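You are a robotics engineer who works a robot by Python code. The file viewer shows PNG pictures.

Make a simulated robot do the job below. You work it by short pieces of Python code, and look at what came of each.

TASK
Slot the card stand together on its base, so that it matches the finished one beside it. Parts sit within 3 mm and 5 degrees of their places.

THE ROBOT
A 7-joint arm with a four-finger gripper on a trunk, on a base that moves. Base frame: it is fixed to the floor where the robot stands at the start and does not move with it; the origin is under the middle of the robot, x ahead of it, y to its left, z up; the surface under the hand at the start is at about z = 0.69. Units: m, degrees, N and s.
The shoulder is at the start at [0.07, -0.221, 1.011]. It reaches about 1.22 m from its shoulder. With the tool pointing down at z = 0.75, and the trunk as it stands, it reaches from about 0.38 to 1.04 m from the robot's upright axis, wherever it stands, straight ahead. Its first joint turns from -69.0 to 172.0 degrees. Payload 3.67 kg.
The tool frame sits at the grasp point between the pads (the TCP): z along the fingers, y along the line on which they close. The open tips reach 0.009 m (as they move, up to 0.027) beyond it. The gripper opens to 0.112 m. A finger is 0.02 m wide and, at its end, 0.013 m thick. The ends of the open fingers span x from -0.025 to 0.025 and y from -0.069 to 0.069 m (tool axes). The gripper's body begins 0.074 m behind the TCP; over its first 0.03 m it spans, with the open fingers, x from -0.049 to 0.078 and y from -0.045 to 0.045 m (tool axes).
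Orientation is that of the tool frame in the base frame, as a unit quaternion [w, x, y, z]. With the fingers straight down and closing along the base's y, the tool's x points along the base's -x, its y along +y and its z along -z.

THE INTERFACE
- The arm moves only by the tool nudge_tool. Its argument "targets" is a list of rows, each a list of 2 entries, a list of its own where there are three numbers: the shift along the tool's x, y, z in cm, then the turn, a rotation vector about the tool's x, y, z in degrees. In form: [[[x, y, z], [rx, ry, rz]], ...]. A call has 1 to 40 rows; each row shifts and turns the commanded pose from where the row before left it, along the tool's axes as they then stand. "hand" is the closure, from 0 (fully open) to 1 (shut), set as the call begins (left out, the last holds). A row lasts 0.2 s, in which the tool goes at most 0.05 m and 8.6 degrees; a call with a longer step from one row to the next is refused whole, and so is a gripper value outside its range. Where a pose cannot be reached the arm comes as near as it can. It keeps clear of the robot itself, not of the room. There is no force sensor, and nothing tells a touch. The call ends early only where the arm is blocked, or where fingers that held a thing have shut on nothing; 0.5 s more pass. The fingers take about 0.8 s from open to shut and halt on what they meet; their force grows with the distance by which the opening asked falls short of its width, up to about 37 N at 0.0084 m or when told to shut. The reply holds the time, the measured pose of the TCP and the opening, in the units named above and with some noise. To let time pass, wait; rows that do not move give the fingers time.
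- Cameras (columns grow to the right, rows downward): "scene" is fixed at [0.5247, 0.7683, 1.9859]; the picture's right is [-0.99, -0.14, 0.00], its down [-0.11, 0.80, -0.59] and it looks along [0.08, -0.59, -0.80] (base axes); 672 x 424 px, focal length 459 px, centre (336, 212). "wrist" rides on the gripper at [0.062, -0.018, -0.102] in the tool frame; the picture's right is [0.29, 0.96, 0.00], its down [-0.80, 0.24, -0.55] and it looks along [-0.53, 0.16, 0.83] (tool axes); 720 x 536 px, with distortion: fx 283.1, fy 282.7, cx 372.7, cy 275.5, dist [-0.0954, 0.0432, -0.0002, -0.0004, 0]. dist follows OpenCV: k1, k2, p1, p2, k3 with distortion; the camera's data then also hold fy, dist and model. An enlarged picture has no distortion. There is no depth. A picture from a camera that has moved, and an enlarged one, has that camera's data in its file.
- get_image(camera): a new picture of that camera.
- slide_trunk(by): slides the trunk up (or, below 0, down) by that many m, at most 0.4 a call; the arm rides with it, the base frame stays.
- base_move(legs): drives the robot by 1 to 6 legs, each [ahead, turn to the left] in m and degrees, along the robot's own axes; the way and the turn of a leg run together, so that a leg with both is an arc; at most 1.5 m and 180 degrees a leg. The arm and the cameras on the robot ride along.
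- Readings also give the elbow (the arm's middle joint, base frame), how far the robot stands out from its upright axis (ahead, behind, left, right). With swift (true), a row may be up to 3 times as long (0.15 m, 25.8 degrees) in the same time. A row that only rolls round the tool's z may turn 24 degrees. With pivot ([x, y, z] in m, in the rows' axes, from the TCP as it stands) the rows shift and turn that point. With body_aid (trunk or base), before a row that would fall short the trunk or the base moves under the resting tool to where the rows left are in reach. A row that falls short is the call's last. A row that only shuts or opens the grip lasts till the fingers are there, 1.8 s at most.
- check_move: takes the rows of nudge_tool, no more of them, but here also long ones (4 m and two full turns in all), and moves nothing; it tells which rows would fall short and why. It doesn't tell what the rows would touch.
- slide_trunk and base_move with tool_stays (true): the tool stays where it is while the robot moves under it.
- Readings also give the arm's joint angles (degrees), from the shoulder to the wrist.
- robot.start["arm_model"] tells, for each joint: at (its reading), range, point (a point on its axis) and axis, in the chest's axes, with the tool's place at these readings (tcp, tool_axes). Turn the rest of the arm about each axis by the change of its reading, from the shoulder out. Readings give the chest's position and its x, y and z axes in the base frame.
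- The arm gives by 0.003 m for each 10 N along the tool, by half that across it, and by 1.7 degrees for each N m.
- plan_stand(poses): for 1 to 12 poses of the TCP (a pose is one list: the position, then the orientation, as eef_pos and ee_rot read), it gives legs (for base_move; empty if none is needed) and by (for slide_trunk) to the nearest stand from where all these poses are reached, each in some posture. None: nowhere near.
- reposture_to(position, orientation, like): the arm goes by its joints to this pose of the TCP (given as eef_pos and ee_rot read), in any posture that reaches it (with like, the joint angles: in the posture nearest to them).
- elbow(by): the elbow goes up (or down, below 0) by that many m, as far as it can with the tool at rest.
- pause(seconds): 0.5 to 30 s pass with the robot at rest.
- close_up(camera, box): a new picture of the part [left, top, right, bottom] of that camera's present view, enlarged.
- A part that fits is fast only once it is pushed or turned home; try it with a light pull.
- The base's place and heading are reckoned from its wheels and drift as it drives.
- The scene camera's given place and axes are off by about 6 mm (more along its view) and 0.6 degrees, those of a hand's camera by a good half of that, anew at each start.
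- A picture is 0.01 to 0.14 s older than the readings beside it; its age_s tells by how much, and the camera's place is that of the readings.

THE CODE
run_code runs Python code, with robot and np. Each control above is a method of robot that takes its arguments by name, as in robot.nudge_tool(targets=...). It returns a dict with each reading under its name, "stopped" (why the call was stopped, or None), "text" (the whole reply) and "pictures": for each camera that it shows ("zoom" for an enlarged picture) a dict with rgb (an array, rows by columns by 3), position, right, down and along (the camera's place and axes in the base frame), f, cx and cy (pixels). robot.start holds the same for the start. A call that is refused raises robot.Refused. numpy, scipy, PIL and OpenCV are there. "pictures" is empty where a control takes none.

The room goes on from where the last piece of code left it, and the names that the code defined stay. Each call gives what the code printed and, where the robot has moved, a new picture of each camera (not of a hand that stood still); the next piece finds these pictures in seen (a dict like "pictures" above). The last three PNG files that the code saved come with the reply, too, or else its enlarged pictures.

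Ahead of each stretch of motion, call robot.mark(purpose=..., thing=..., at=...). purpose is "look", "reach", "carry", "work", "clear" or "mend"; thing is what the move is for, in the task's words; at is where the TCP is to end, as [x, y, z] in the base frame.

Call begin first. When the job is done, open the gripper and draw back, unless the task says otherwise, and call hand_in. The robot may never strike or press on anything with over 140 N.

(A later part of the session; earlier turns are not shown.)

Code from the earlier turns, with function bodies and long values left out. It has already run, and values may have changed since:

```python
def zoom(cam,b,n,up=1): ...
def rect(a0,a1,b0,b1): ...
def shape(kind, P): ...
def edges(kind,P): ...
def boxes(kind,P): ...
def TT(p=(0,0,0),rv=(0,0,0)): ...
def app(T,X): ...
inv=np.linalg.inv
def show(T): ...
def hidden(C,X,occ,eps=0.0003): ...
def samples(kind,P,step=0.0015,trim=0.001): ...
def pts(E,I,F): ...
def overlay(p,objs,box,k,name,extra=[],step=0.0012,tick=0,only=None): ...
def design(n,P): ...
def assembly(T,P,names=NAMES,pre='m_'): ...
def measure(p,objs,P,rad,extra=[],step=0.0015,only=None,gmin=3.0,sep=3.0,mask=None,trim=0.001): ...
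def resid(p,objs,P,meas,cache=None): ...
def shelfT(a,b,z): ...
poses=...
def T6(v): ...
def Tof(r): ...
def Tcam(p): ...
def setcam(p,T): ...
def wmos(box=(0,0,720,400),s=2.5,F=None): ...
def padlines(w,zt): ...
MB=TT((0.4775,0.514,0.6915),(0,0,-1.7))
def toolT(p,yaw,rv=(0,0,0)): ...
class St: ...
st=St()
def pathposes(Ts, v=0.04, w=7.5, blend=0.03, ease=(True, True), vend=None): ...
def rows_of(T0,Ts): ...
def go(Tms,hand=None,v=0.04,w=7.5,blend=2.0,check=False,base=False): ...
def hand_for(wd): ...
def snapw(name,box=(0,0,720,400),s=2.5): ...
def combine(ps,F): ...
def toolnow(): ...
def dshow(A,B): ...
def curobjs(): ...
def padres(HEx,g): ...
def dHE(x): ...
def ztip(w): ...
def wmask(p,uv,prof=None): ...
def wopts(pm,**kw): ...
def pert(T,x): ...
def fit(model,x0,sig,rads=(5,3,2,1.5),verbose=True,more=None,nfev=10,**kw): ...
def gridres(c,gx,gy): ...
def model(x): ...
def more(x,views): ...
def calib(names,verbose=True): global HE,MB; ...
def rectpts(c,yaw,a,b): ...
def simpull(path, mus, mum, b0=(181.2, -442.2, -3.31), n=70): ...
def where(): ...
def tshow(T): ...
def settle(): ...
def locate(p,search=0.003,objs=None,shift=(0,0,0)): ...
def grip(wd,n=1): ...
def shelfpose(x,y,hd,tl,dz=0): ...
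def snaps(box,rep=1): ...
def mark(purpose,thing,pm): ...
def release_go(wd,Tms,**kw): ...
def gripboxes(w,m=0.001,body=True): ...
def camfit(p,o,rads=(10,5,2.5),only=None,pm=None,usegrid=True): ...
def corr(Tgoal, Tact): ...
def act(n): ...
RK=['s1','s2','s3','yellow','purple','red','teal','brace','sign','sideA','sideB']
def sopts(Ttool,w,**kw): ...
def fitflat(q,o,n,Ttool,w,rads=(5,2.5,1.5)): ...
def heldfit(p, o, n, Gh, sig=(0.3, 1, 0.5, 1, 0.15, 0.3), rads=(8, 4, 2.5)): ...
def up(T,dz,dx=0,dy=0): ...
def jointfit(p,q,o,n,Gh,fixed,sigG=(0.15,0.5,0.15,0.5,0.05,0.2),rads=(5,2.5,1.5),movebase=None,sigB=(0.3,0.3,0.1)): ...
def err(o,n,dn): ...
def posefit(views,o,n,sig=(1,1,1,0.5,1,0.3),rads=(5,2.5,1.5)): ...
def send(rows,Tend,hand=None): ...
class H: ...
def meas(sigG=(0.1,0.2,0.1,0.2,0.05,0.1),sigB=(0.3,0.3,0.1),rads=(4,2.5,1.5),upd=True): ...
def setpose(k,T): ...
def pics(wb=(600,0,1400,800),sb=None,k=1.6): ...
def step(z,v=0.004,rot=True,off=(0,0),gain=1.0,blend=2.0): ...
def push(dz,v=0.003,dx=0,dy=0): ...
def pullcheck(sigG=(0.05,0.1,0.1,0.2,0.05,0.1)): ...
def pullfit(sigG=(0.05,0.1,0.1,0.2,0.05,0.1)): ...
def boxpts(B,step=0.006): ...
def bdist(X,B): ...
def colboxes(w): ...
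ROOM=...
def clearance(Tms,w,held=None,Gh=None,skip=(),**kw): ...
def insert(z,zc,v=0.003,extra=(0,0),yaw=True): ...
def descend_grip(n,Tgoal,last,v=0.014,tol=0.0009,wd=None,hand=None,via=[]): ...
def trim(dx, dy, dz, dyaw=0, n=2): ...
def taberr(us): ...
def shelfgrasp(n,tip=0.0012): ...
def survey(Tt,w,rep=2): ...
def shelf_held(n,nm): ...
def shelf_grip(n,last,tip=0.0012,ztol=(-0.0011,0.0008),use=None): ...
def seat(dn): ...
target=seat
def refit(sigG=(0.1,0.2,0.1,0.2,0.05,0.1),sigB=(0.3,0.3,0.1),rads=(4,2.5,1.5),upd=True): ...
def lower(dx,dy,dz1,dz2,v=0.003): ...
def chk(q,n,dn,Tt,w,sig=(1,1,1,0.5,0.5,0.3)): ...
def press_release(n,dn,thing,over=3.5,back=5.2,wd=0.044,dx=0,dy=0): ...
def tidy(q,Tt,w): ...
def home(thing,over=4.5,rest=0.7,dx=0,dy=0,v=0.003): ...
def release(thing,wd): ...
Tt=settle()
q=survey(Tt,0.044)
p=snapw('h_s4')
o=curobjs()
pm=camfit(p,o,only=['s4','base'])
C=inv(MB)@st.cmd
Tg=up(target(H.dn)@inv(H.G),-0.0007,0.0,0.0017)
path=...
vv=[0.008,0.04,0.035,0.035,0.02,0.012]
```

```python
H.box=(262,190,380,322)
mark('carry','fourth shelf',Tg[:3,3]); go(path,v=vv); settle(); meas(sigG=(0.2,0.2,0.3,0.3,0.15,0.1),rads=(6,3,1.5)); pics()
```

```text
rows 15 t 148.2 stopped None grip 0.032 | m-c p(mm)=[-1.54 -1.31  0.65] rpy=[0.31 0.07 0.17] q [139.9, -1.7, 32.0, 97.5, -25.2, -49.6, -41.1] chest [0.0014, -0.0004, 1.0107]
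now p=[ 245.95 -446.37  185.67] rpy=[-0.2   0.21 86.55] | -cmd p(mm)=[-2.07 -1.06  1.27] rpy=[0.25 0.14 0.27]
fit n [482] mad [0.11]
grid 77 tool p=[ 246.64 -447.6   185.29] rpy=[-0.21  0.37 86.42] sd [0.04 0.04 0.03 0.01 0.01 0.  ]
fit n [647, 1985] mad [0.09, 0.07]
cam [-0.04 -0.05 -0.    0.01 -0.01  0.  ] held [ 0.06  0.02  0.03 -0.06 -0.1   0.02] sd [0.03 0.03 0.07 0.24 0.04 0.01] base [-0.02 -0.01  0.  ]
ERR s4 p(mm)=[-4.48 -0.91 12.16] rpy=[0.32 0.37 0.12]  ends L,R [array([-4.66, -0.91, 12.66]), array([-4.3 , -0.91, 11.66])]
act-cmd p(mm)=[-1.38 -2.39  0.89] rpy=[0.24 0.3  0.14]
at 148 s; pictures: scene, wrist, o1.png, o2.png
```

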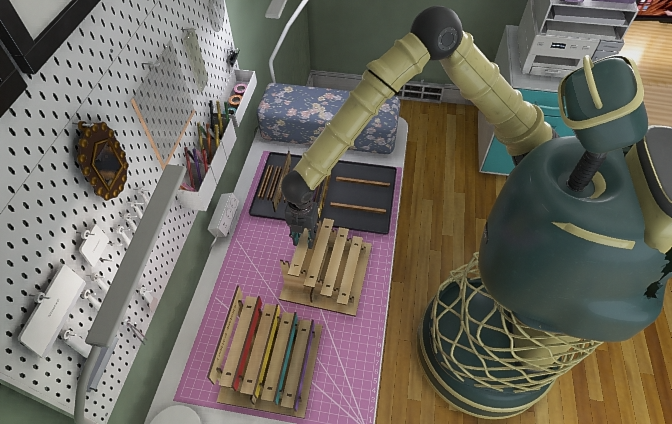

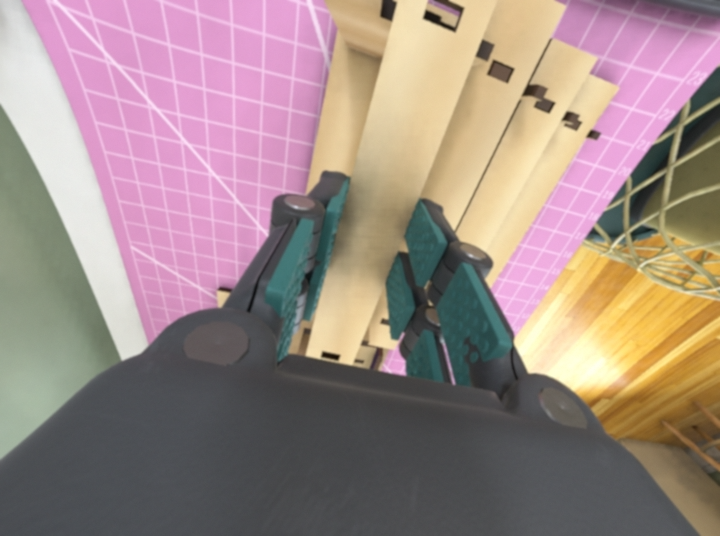

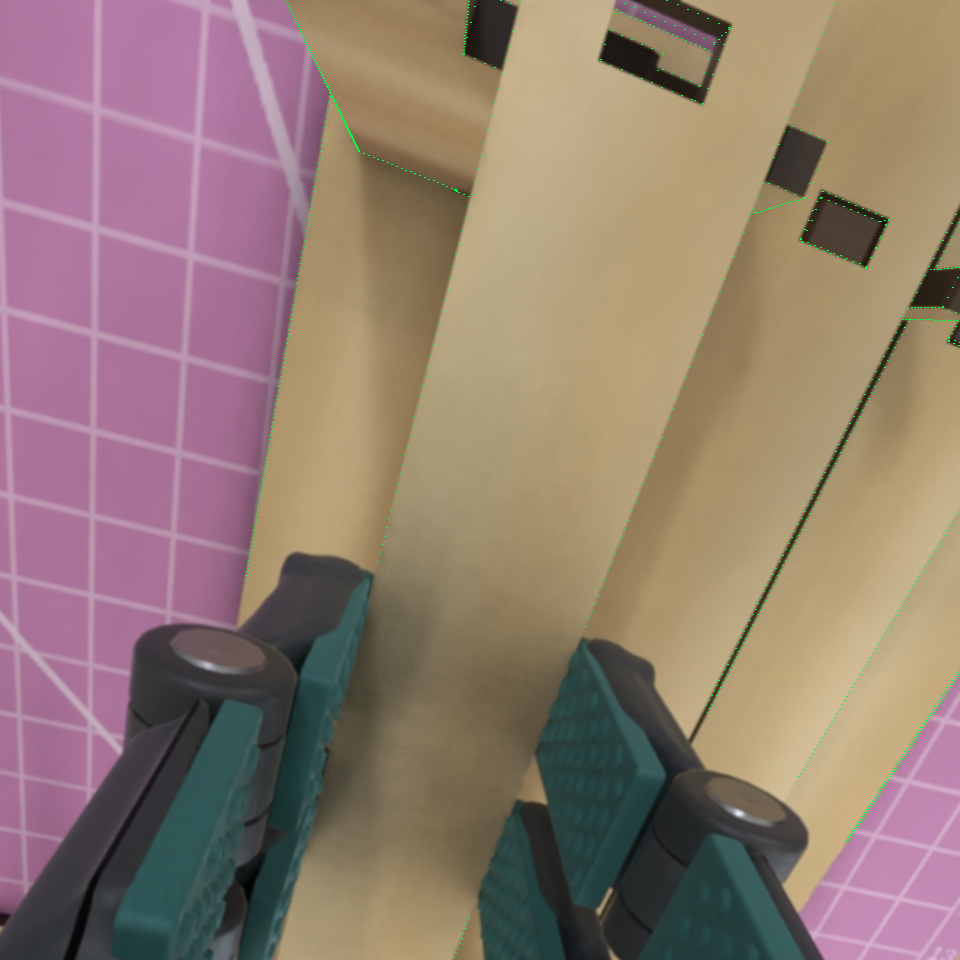

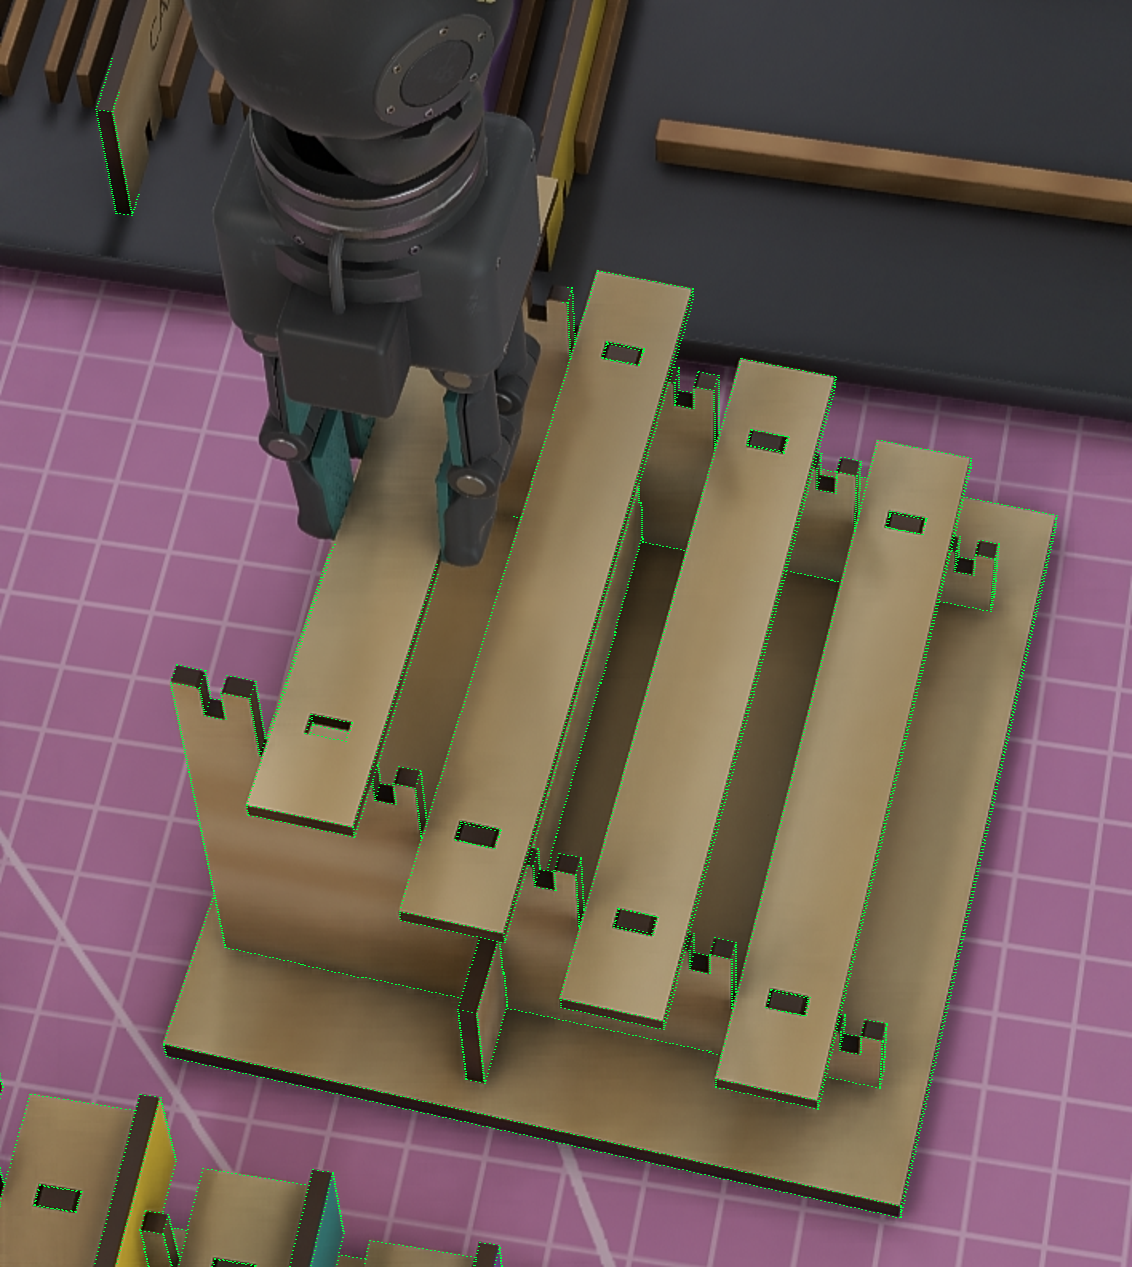

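```python
trim(3.4,0.6,-5.0,0,n=3); meas();pics()
```

```text
rows 3 t 149.1 stopped None grip 0.032 | m-c p(mm)=[-2.98 -1.08  0.55] rpy=[0.23 0.15 0.17] q [139.4, -1.8, 31.8, 97.2, -25.3, -49.3, -41.2] chest [0.0016, -0.0004, 1.0106]
now p=[ 250.41 -446.78  179.22] rpy=[-0.26  0.25 86.36] | -cmd p(mm)=[-1.08 -1.89 -0.18] rpy=[0.19 0.18 0.08]
fit n [748] mad [0.12]
grid 77 tool p=[ 249.66 -447.69  179.73] rpy=[-0.23  0.35 86.43] sd [0.03 0.03 0.02 0.01 0.01 0.  ]
fit n [874, 2025] mad [0.11, 0.07]
cam [-0.02 -0.03 -0.02  0.01 -0.   -0.  ] held [-0.    0.02 -0.   -0.06 -0.01 -0.  ] sd [0.03 0.02 0.05 0.18 0.03 0.01] base [-0.  0.  0.]
ERR s4 p(mm)=[-1.45 -0.79  6.58] rpy=[0.3  0.41 0.12]  ends L,R [array([-1.65, -0.79,  7.05]), array([-1.26, -0.79,  6.11])]
act-cmd p(mm)=[-1.77 -2.84  0.31] rpy=[0.21 0.28 0.14]
at 149 s; pictures: scene, wrist, o1.png, o2.png
```

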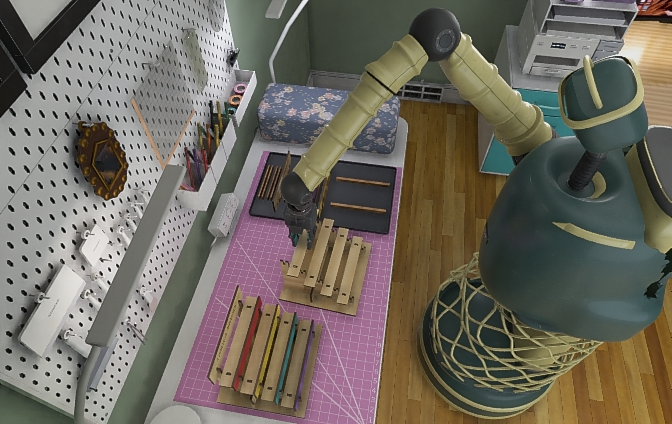

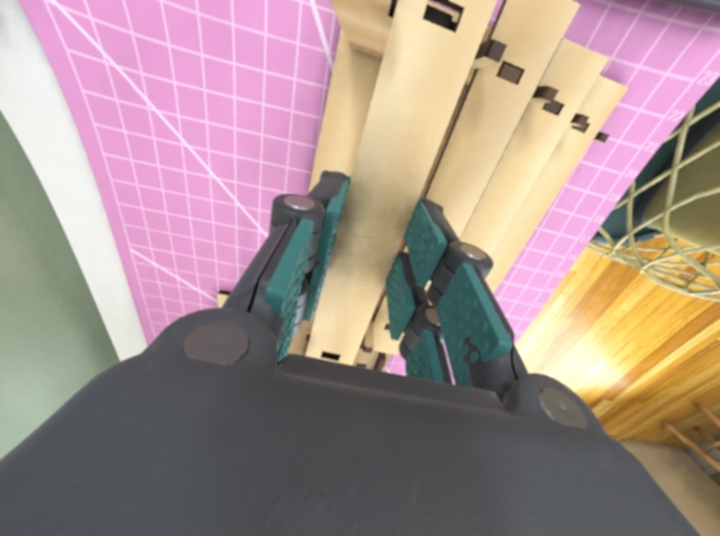

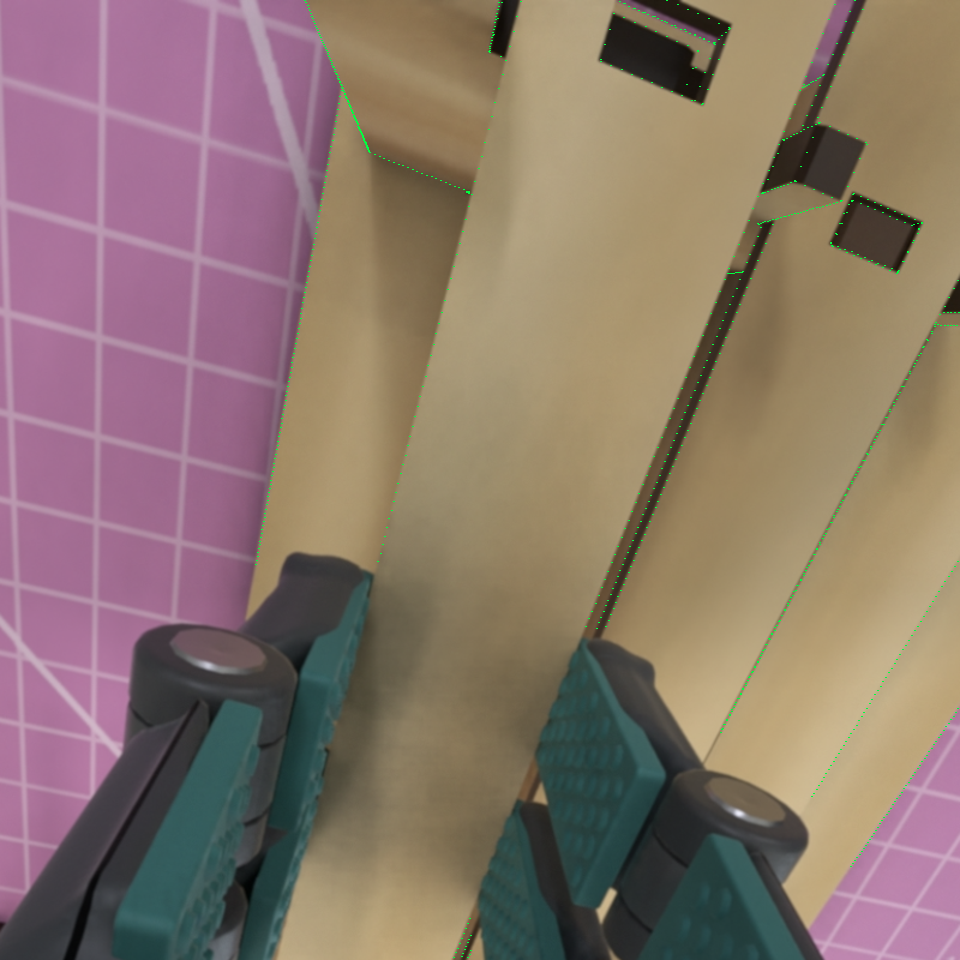

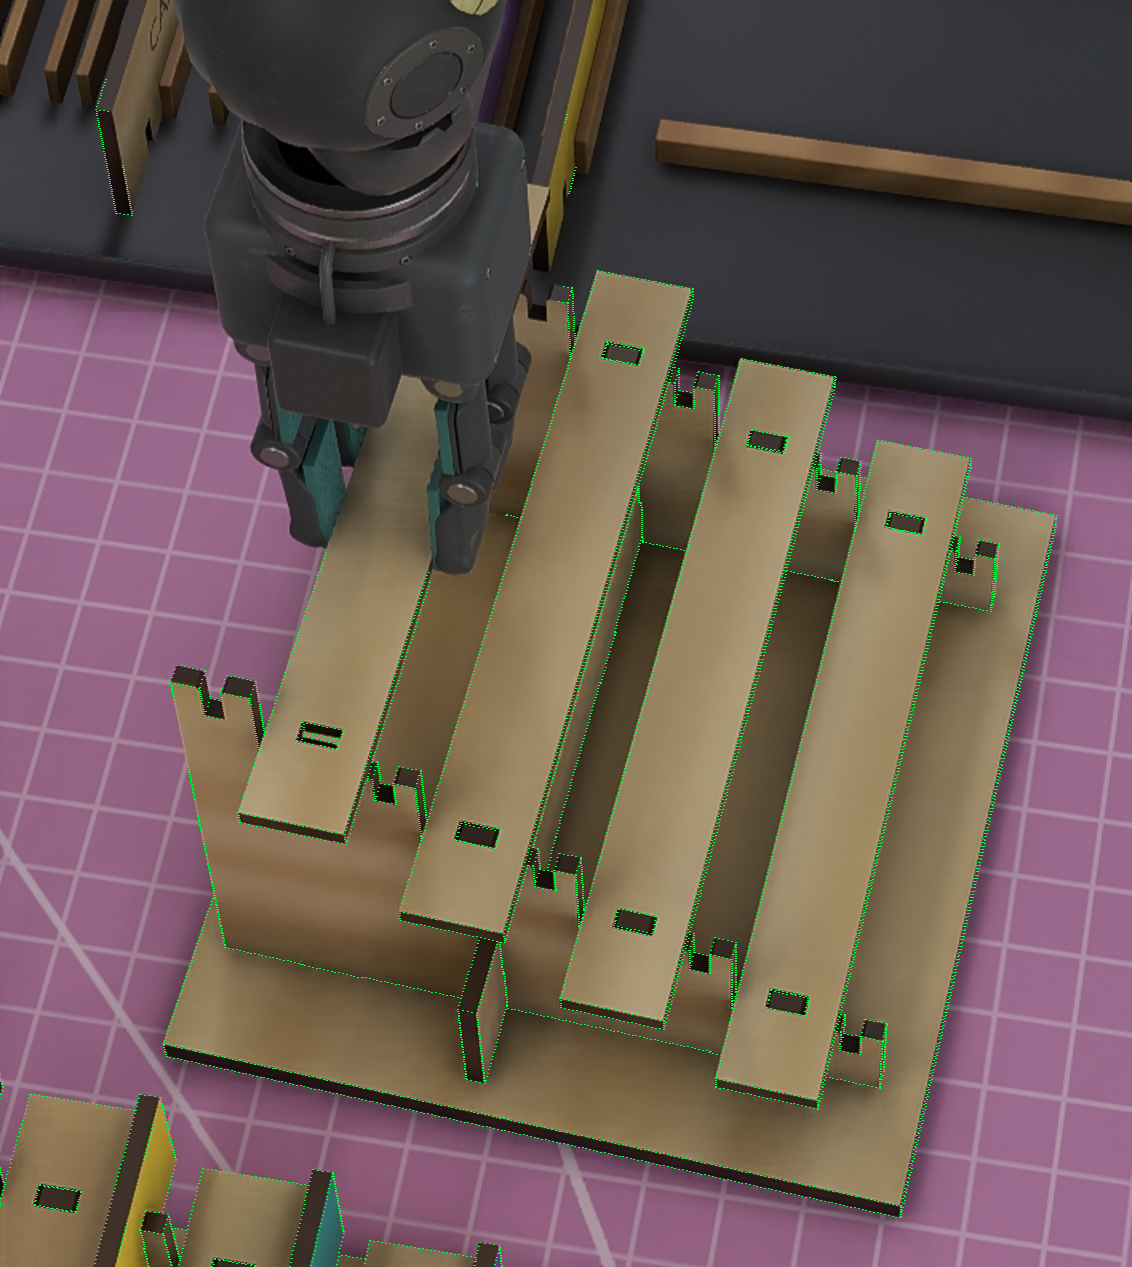

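```python
lower(1.1,0.65,-0.1,-1.6,v=0.0015); meas();
```

```text
rows 3 t 150.0 stopped None grip 0.032 | m-c p(mm)=[-2.34 -2.02 -0.34] rpy=[0.23 0.15 0.17] q [139.1, -2.0, 31.8, 96.9, -25.3, -49.3, -41.2] chest [0.0015, -0.0005, 1.0106]
now p=[ 250.78 -445.63  178.5 ] rpy=[-0.28  0.31 86.43] | -cmd p(mm)=[-1.82 -1.29  0.7 ] rpy=[0.16 0.24 0.15]
fit n [780] mad [0.13]
grid 75 tool p=[ 251.4  -446.43  178.05] rpy=[-0.23  0.36 86.43] sd [0.02 0.03 0.02 0.01 0.01 0.  ]
fit n [890, 2027] mad [0.11, 0.07]
cam [-0.01 -0.05 -0.02  0.01 -0.   -0.  ] held [-0.01 -0.01 -0.02 -0.03 -0.01  0.01] sd [0.03 0.02 0.06 0.18 0.03 0.01] base [ 0.  0. -0.]
ERR s4 p(mm)=[0.21 0.58 4.93] rpy=[0.32 0.45 0.12]  ends L,R [array([0.02, 0.58, 5.43]), array([0.4 , 0.58, 4.44])]
act-cmd p(mm)=[-1.16 -2.17  0.24] rpy=[0.22 0.29 0.15]
at 150 s; pictures: scene, wrist, 1080_zoom.png, 1081_zoom.png, 1082_zoom.png
```

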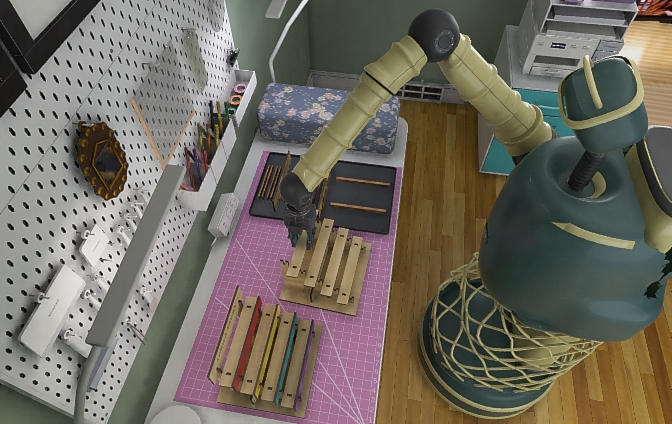

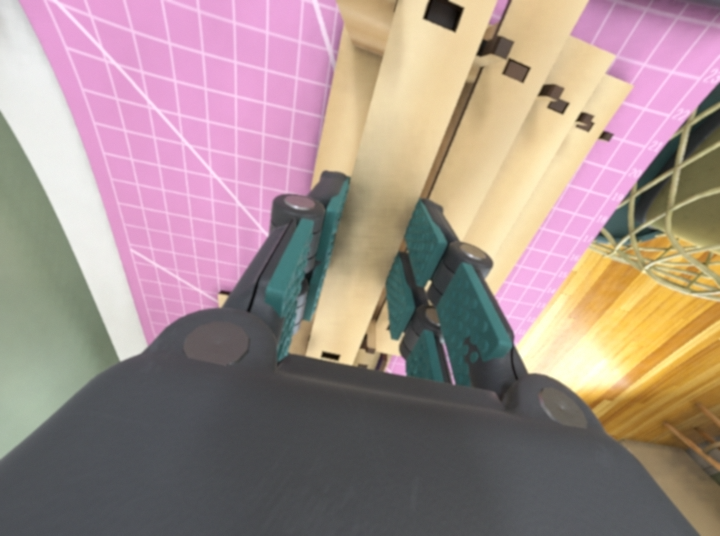

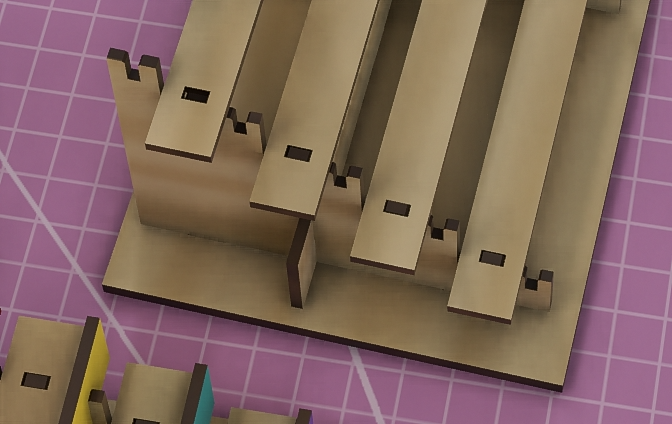

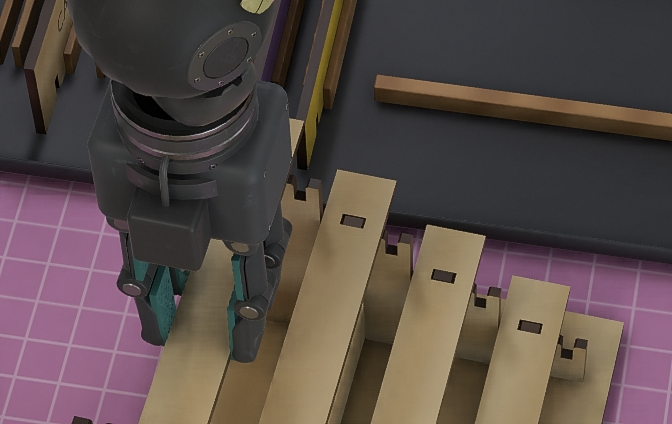

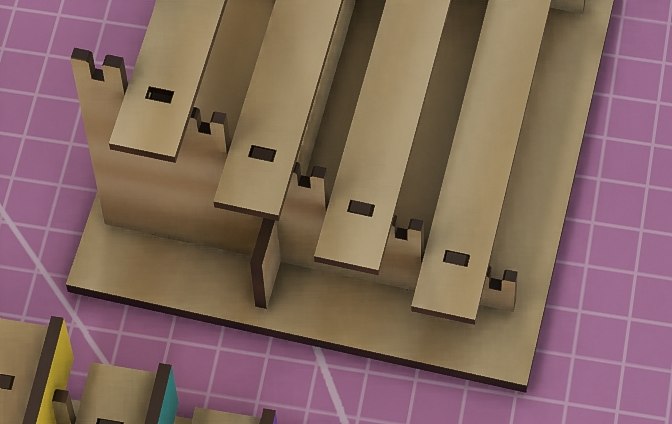

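```python
home('fourth shelf',over=3.8,rest=0.9,dx=0.0,dy=-0.4); meas(sigG=(0.2,0.2,0.5,0.5,0.15,0.1)); pics()
```

```text
rows 7 t 151.6 stopped None grip 0.032 | m-c p(mm)=[-1.1  -1.42  0.59] rpy=[ 0.22 -0.01  0.17] q [138.8, -2.2, 31.5, 97.0, -25.5, -48.8, -41.1] chest [0.0012, -0.0004, 1.0106]
now p=[ 251.45 -446.55  172.52] rpy=[-0.31  0.11 86.36] | -cmd p(mm)=[-1.14 -1.83  0.55] rpy=[0.13 0.03 0.08]
fit n [694] mad [0.13]
grid 75 tool p=[ 251.32 -446.7   172.94] rpy=[-0.38  0.16 86.37] sd [0.03 0.03 0.02 0.01 0.01 0.  ]
fit n [813, 2018] mad [0.11, 0.09]
cam [ 0.18 -0.08 -0.08  0.02  0.02  0.02] held [ 0.01  0.01 -0.08 -0.   -0.07 -0.  ] sd [0.03 0.03 0.11 0.34 0.05 0.02] base [ 0.09 -0.05  0.04]
ERR s4 p(mm)=[ 0.27  0.19 -0.14] rpy=[0.25 0.27 0.04]  ends L,R [array([0.2 , 0.18, 0.24]), array([ 0.34,  0.19, -0.53])]
act-cmd p(mm)=[-1.09 -2.08  0.91] rpy=[0.07 0.11 0.11]
at 152 s; pictures: scene, wrist, o1.png, o2.png
```

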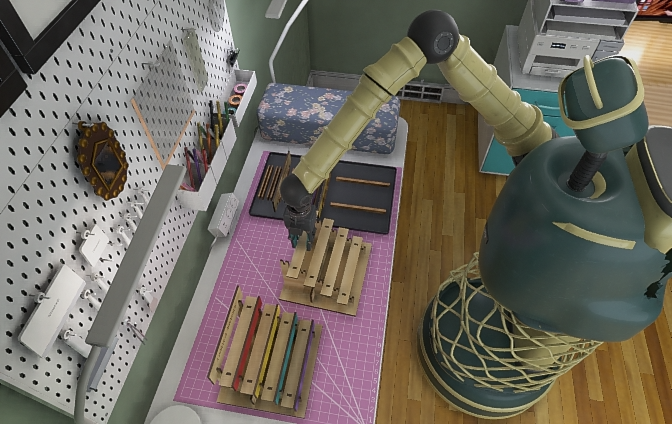

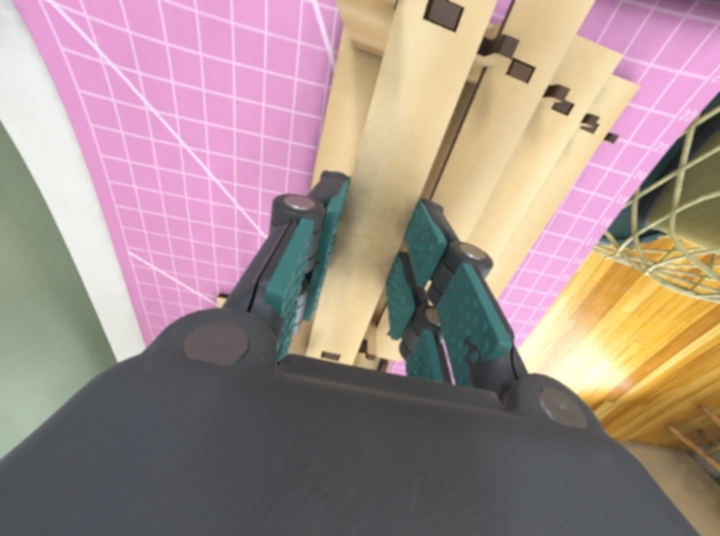

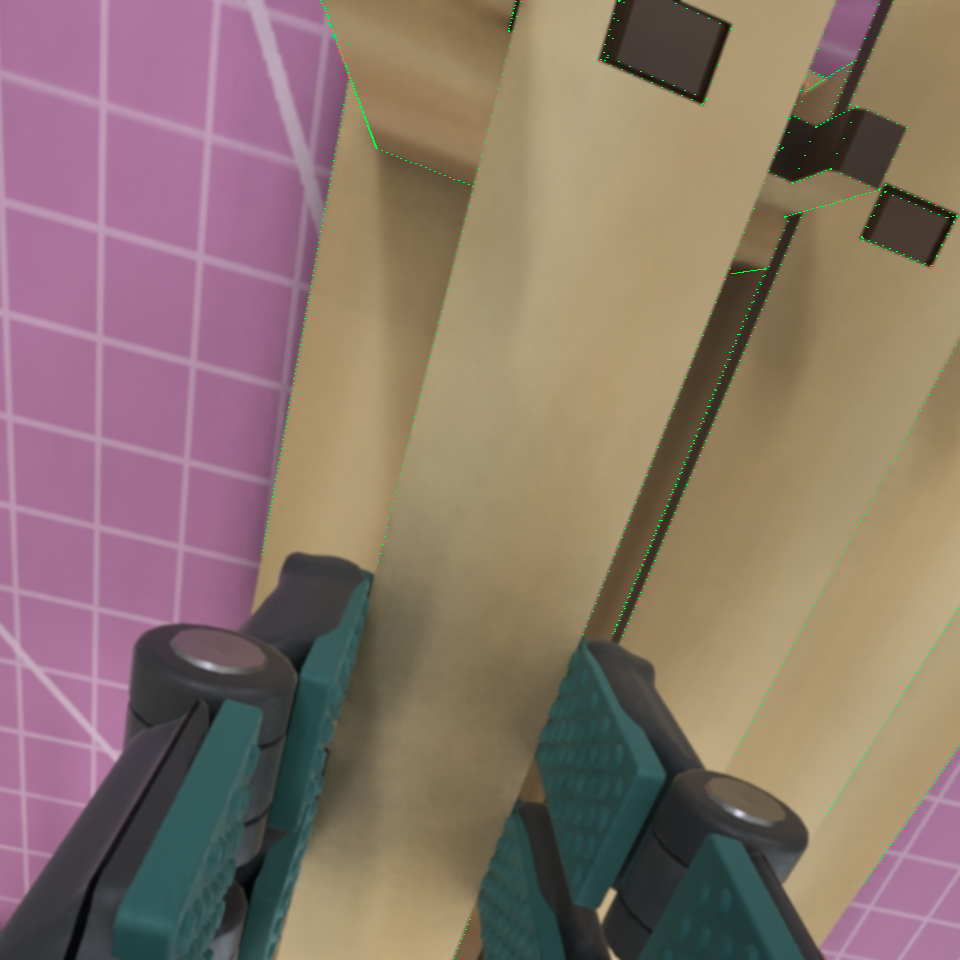

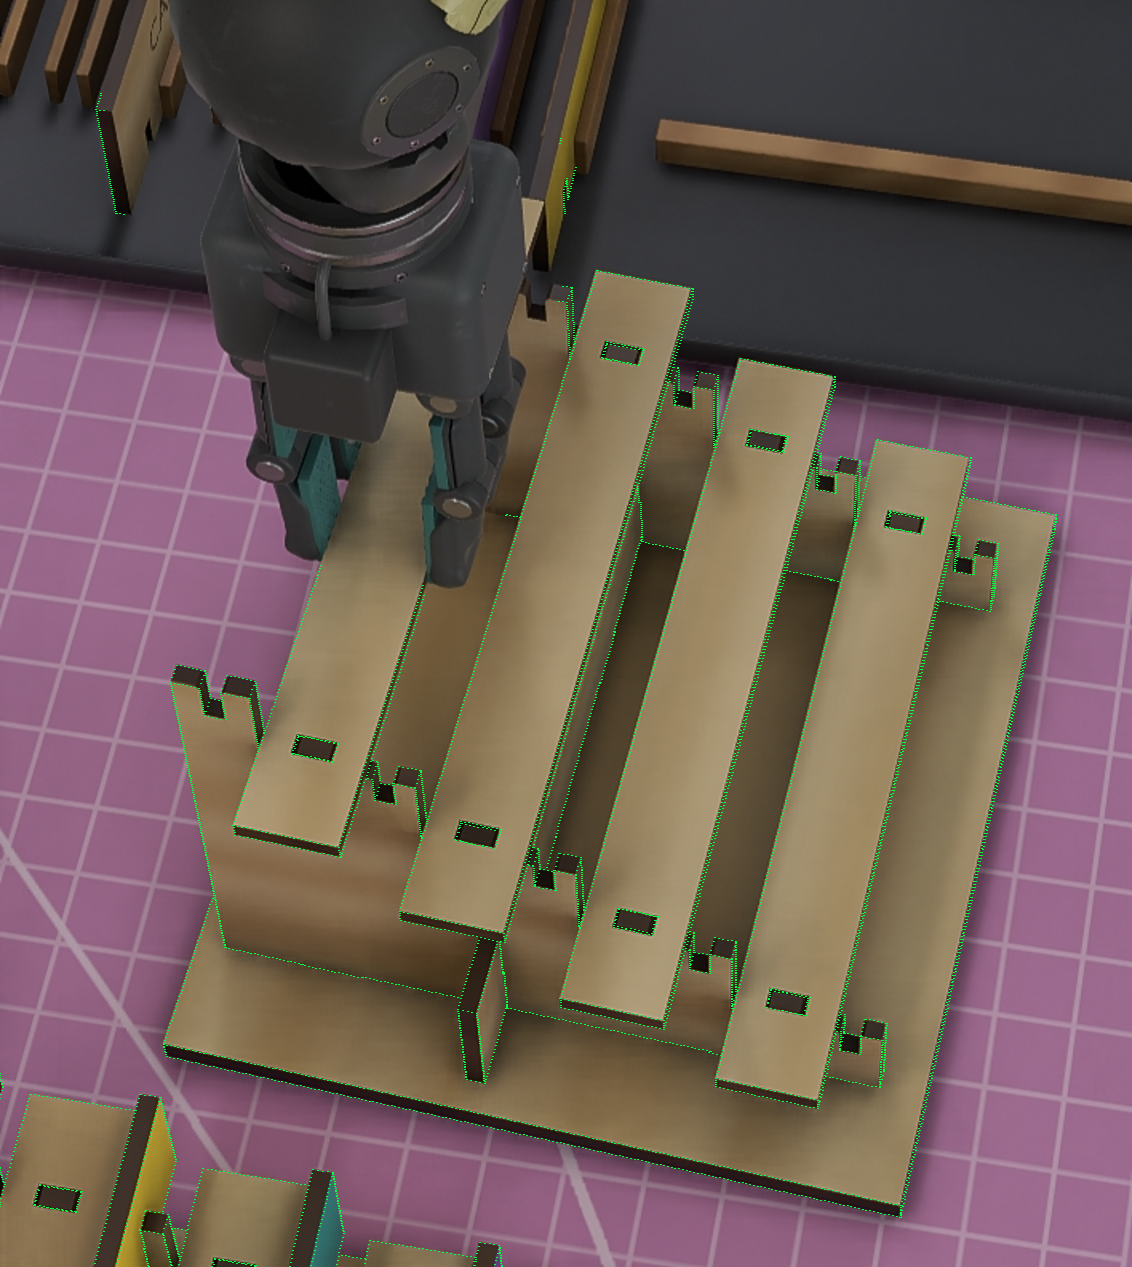

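```python
release('fourth shelf',0.042)
zoom('scene',(195,275,335,424),'z1.png',2)
for w in (0.006,0.016,0.032): print(w,(gripboxes(w,0,False)*1000).round(1).tolist())
def railgrasp(n,depth=0.0095):
    v=poses[n][1]; h=0.062 if n=='sign' else 0.044
    return toolT((v[0]/1000,v[1]/1000,v[2]/1000+h-depth+0.027),v[5]+90)
C=inv(MB)@st.cmd
Th=up(railgrasp('purple'),0.022,0.0005,0.0022)
path=[up(C,0.03,-0.001), up(C,0.058,-0.004,-0.035), up(C,0.058,0.0,-0.13), up(C,0.0,0.015,-0.22), up(Th,0.03,-0.002,0.015), Th]
vv=[0.02,0.04,0.04,0.04,0.04,0.02]
print(clearance(path,0.042,v=vv)); go(path,v=vv,check=True);
```

```text
rows 1 t 152.3 stopped None grip 0.0426 | m-c p(mm)=[-0.8  -1.52 -0.31] rpy=[ 0.22 -0.01  0.17] q [138.8, -2.2, 31.5, 97.0, -25.5, -48.7, -41.1] chest [0.0013, -0.0005, 1.0106]
z1.png {'f': 1306.8, 'cx': 538.0, 'cy': -179.3, 'rgb': (424, 672, 3)}
0.006 [[[-26.0, -17.0, -14.1], [26.0, -2.7, 25.9]], [[-26.0, -25.0, -30.1], [26.0, -4.0, -12.1]], [[-26.0, -37.0, -76.0], [26.0, -8.0, -29.1]], [[-26.0, 2.7, -14.1], [26.0, 17.0, 25.9]], [[-26.0, 4.0, -30.1], [26.0, 25.0, -12.1]], [[-26.0, 8.0, -76.0], [26.0, 37.0, -29.1]]]
0.016 [[[-26.0, -22.0, -13.5], [26.0, -7.7, 26.5]], [[-26.0, -30.0, -29.5], [26.0, -9.0, -11.5]], [[-26.0, -37.0, -76.0], [26.0, -13.0, -28.5]], [[-26.0, 7.7, -13.5], [26.0, 22.0, 26.5]], [[-26.0, 9.0, -29.5], [26.0, 30.0, -11.5]], [[-26.0, 13.0, -76.0], [26.0, 37.0, -28.5]]]
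0.032 [[[-26.0, -30.0, -13.2], [26.0, -15.7, 26.8]], [[-26.0, -38.0, -29.2], [26.0, -17.0, -11.2]], [[-26.0, -37.0, -76.0], [26.0, -21.0, -28.2]], [[-26.0, 15.7, -13.2], [26.0, 30.0, 26.8]], [[-26.0, 17.0, -29.2], [26.0, 38.0, -11.2]], [[-26.0, 21.0, -76.0], [26.0, 37.0, -28.2]]]
rows 14 clear: [(('hand', 's4'), 3.6, 0), (('hand', 'yellow'), 12.9, 13), (('hand', 'red'), 12.9, 13)]
0.003613313361194647
14 every row is in reach
at 152 s; pictures: scene, wrist, z1.png.png
```

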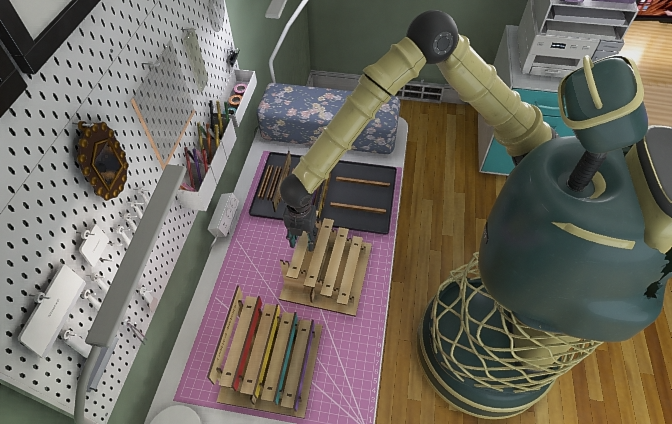

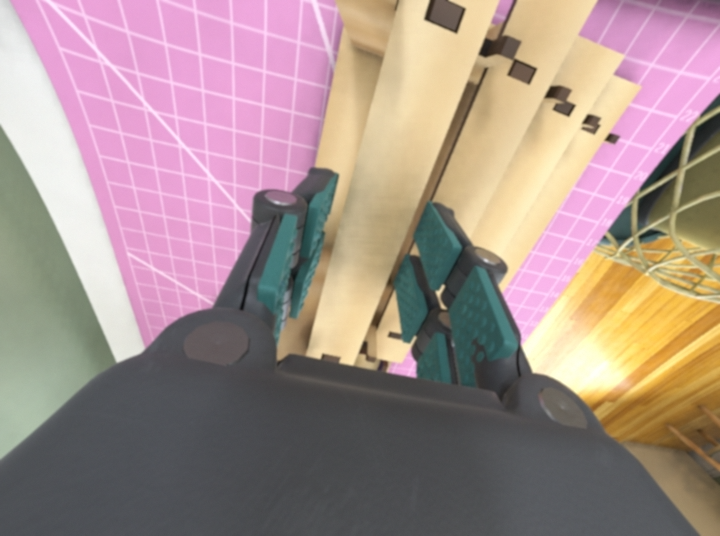

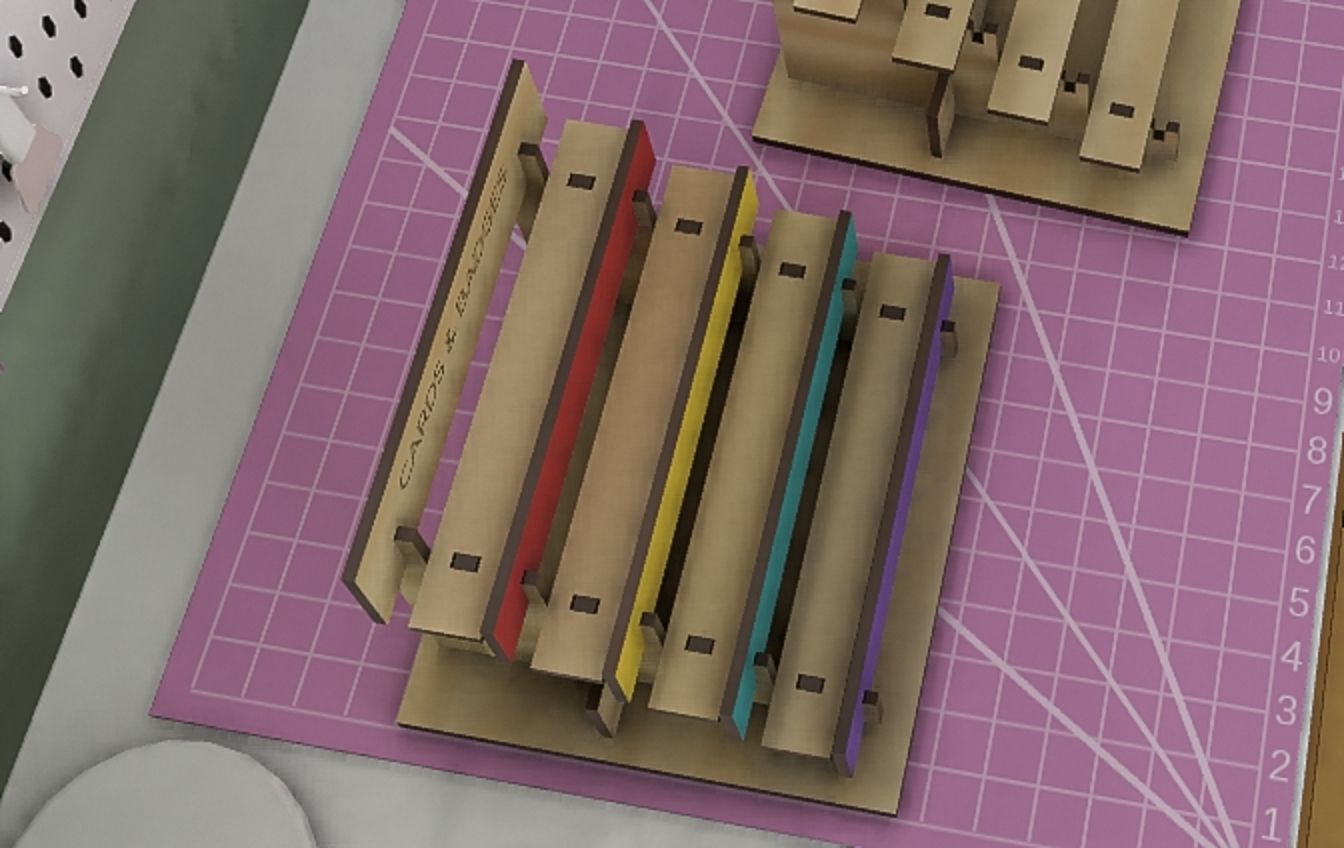

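```python
go([up(C,0.024)],v=0.024,blend=1.0)
mark('reach','purple rail',railgrasp('purple')[:3,3])
go(path[1:],v=vv[1:],hand=hand_for(0.016)); Tt=settle()
q=survey(Tt,0.016); tidy(q,Tt,0.016)
overlay(q,curobjs(),None,1.6,'o2.png',extra=sopts(Tt,0.016)['extra'])
p=snapw('h_pu'); o=curobjs(); pm=camfit(p,o,only=RK)
overlay(pm,o,None,0.85,'o1.png',extra=wopts(pm)['extra'])
```

```text
rows 2 t 153.1 stopped None grip 0.0426 | m-c p(mm)=[-1.21 -0.53  1.59] rpy=[ 0.22 -0.01  0.17] q [140.4, -1.5, 32.2, 96.6, -24.9, -50.9, -41.6] chest [0.0015, -0.0004, 1.0106]
rows 13 t 156.1 stopped None grip 0.0161 | m-c p(mm)=[ 0.46 -0.71 -1.53] rpy=[ 0.27  0.22 -0.38] q [136.3, 20.4, 15.4, 104.1, -39.5, -41.8, -58.7] chest [0.0013, -0.0006, 1.0102]
now p=[ 282.17 -758.61   86.24] rpy=[ 0.17  0.18 89.54] | -cmd p(mm)=[ 1.73 -1.07 -1.41] rpy=[ 0.17  0.18 -0.46]
fit n [428] mad [0.06]
base [ 181.62 -442.44    9.      0.      0.     -3.65]
fit n [452] mad [0.08]
sideA d [-0.01 -0.   -0.    0.01 -0.    0.01] sd [0.04 0.06 0.03 0.04 0.02 0.03]
ERR sideA p(mm)=[-0.21 -0.14 -0.  ] rpy=[ 0.01 -0.    0.07]
  tab y [-0.24, -0.18, -0.13, -0.07]
fit n [361] mad [0.09]
sideB d [ 0.3  -0.02 -0.    0.   -0.    0.01] sd [0.04 0.1  0.03 0.06 0.02 0.05]
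ERR sideB p(mm)=[-0.03 -0.02 -0.  ] rpy=[ 0.   -0.    0.01]
  tab y [-0.04, -0.03, -0.02, -0.01]
fit n [224] mad [0.04]
s3 d [-0.08 -0.34 -0.    0.   -0.    0.17] sd [0.04 0.04 0.02 0.02 0.02 0.03]
  vs seat p(mm)=[-0.06 -0.34 -0.  ] rpy=[0.   0.   0.17]
ERR s3 p(mm)=[-0.18 -0.48 -0.  ] rpy=[0.   0.   0.23]
fit n [216] mad [0.03]
s2 d [-0.39  0.39 -0.   -0.    0.    0.01] sd [0.04 0.04 0.02 0.02 0.02 0.03]
  vs seat p(mm)=[-0.42  0.37 -0.  ] rpy=[-0.   -0.    0.01]
ERR s2 p(mm)=[-0.54  0.26 -0.  ] rpy=[-0.   -0.    0.07]
fit n [221] mad [0.03]
s1 d [ 0.09 -0.48  0.   -0.    0.    0.02] sd [0.04 0.04 0.02 0.02 0.02 0.03]
  vs seat p(mm)=[ 0.12 -0.48  0.  ] rpy=[-0.   -0.    0.02]
ERR s1 p(mm)=[-0.   -0.55  0.  ] rpy=[-0.   -0.    0.08]
fit n [222] mad [0.03]
s4 d [ 0.32  0.05  0.   -0.    0.    0.02] sd [0.04 0.04 0.02 0.02 0.02 0.03]
  vs seat p(mm)=[0.32 0.07 0.  ] rpy=[-0.    0.    0.02]
ERR s4 p(mm)=[0.19 0.03 0.  ] rpy=[-0.    0.    0.08]
fit n [906] mad [0.17]
grid 2 tool p=[ 280.92 -759.03   86.27] rpy=[ 0.22  0.42 89.64] sd [0.06 0.07 0.03 0.02 0.02 0.01]
at 156 s; pictures: scene, wrist, o2.png, o1.png
```

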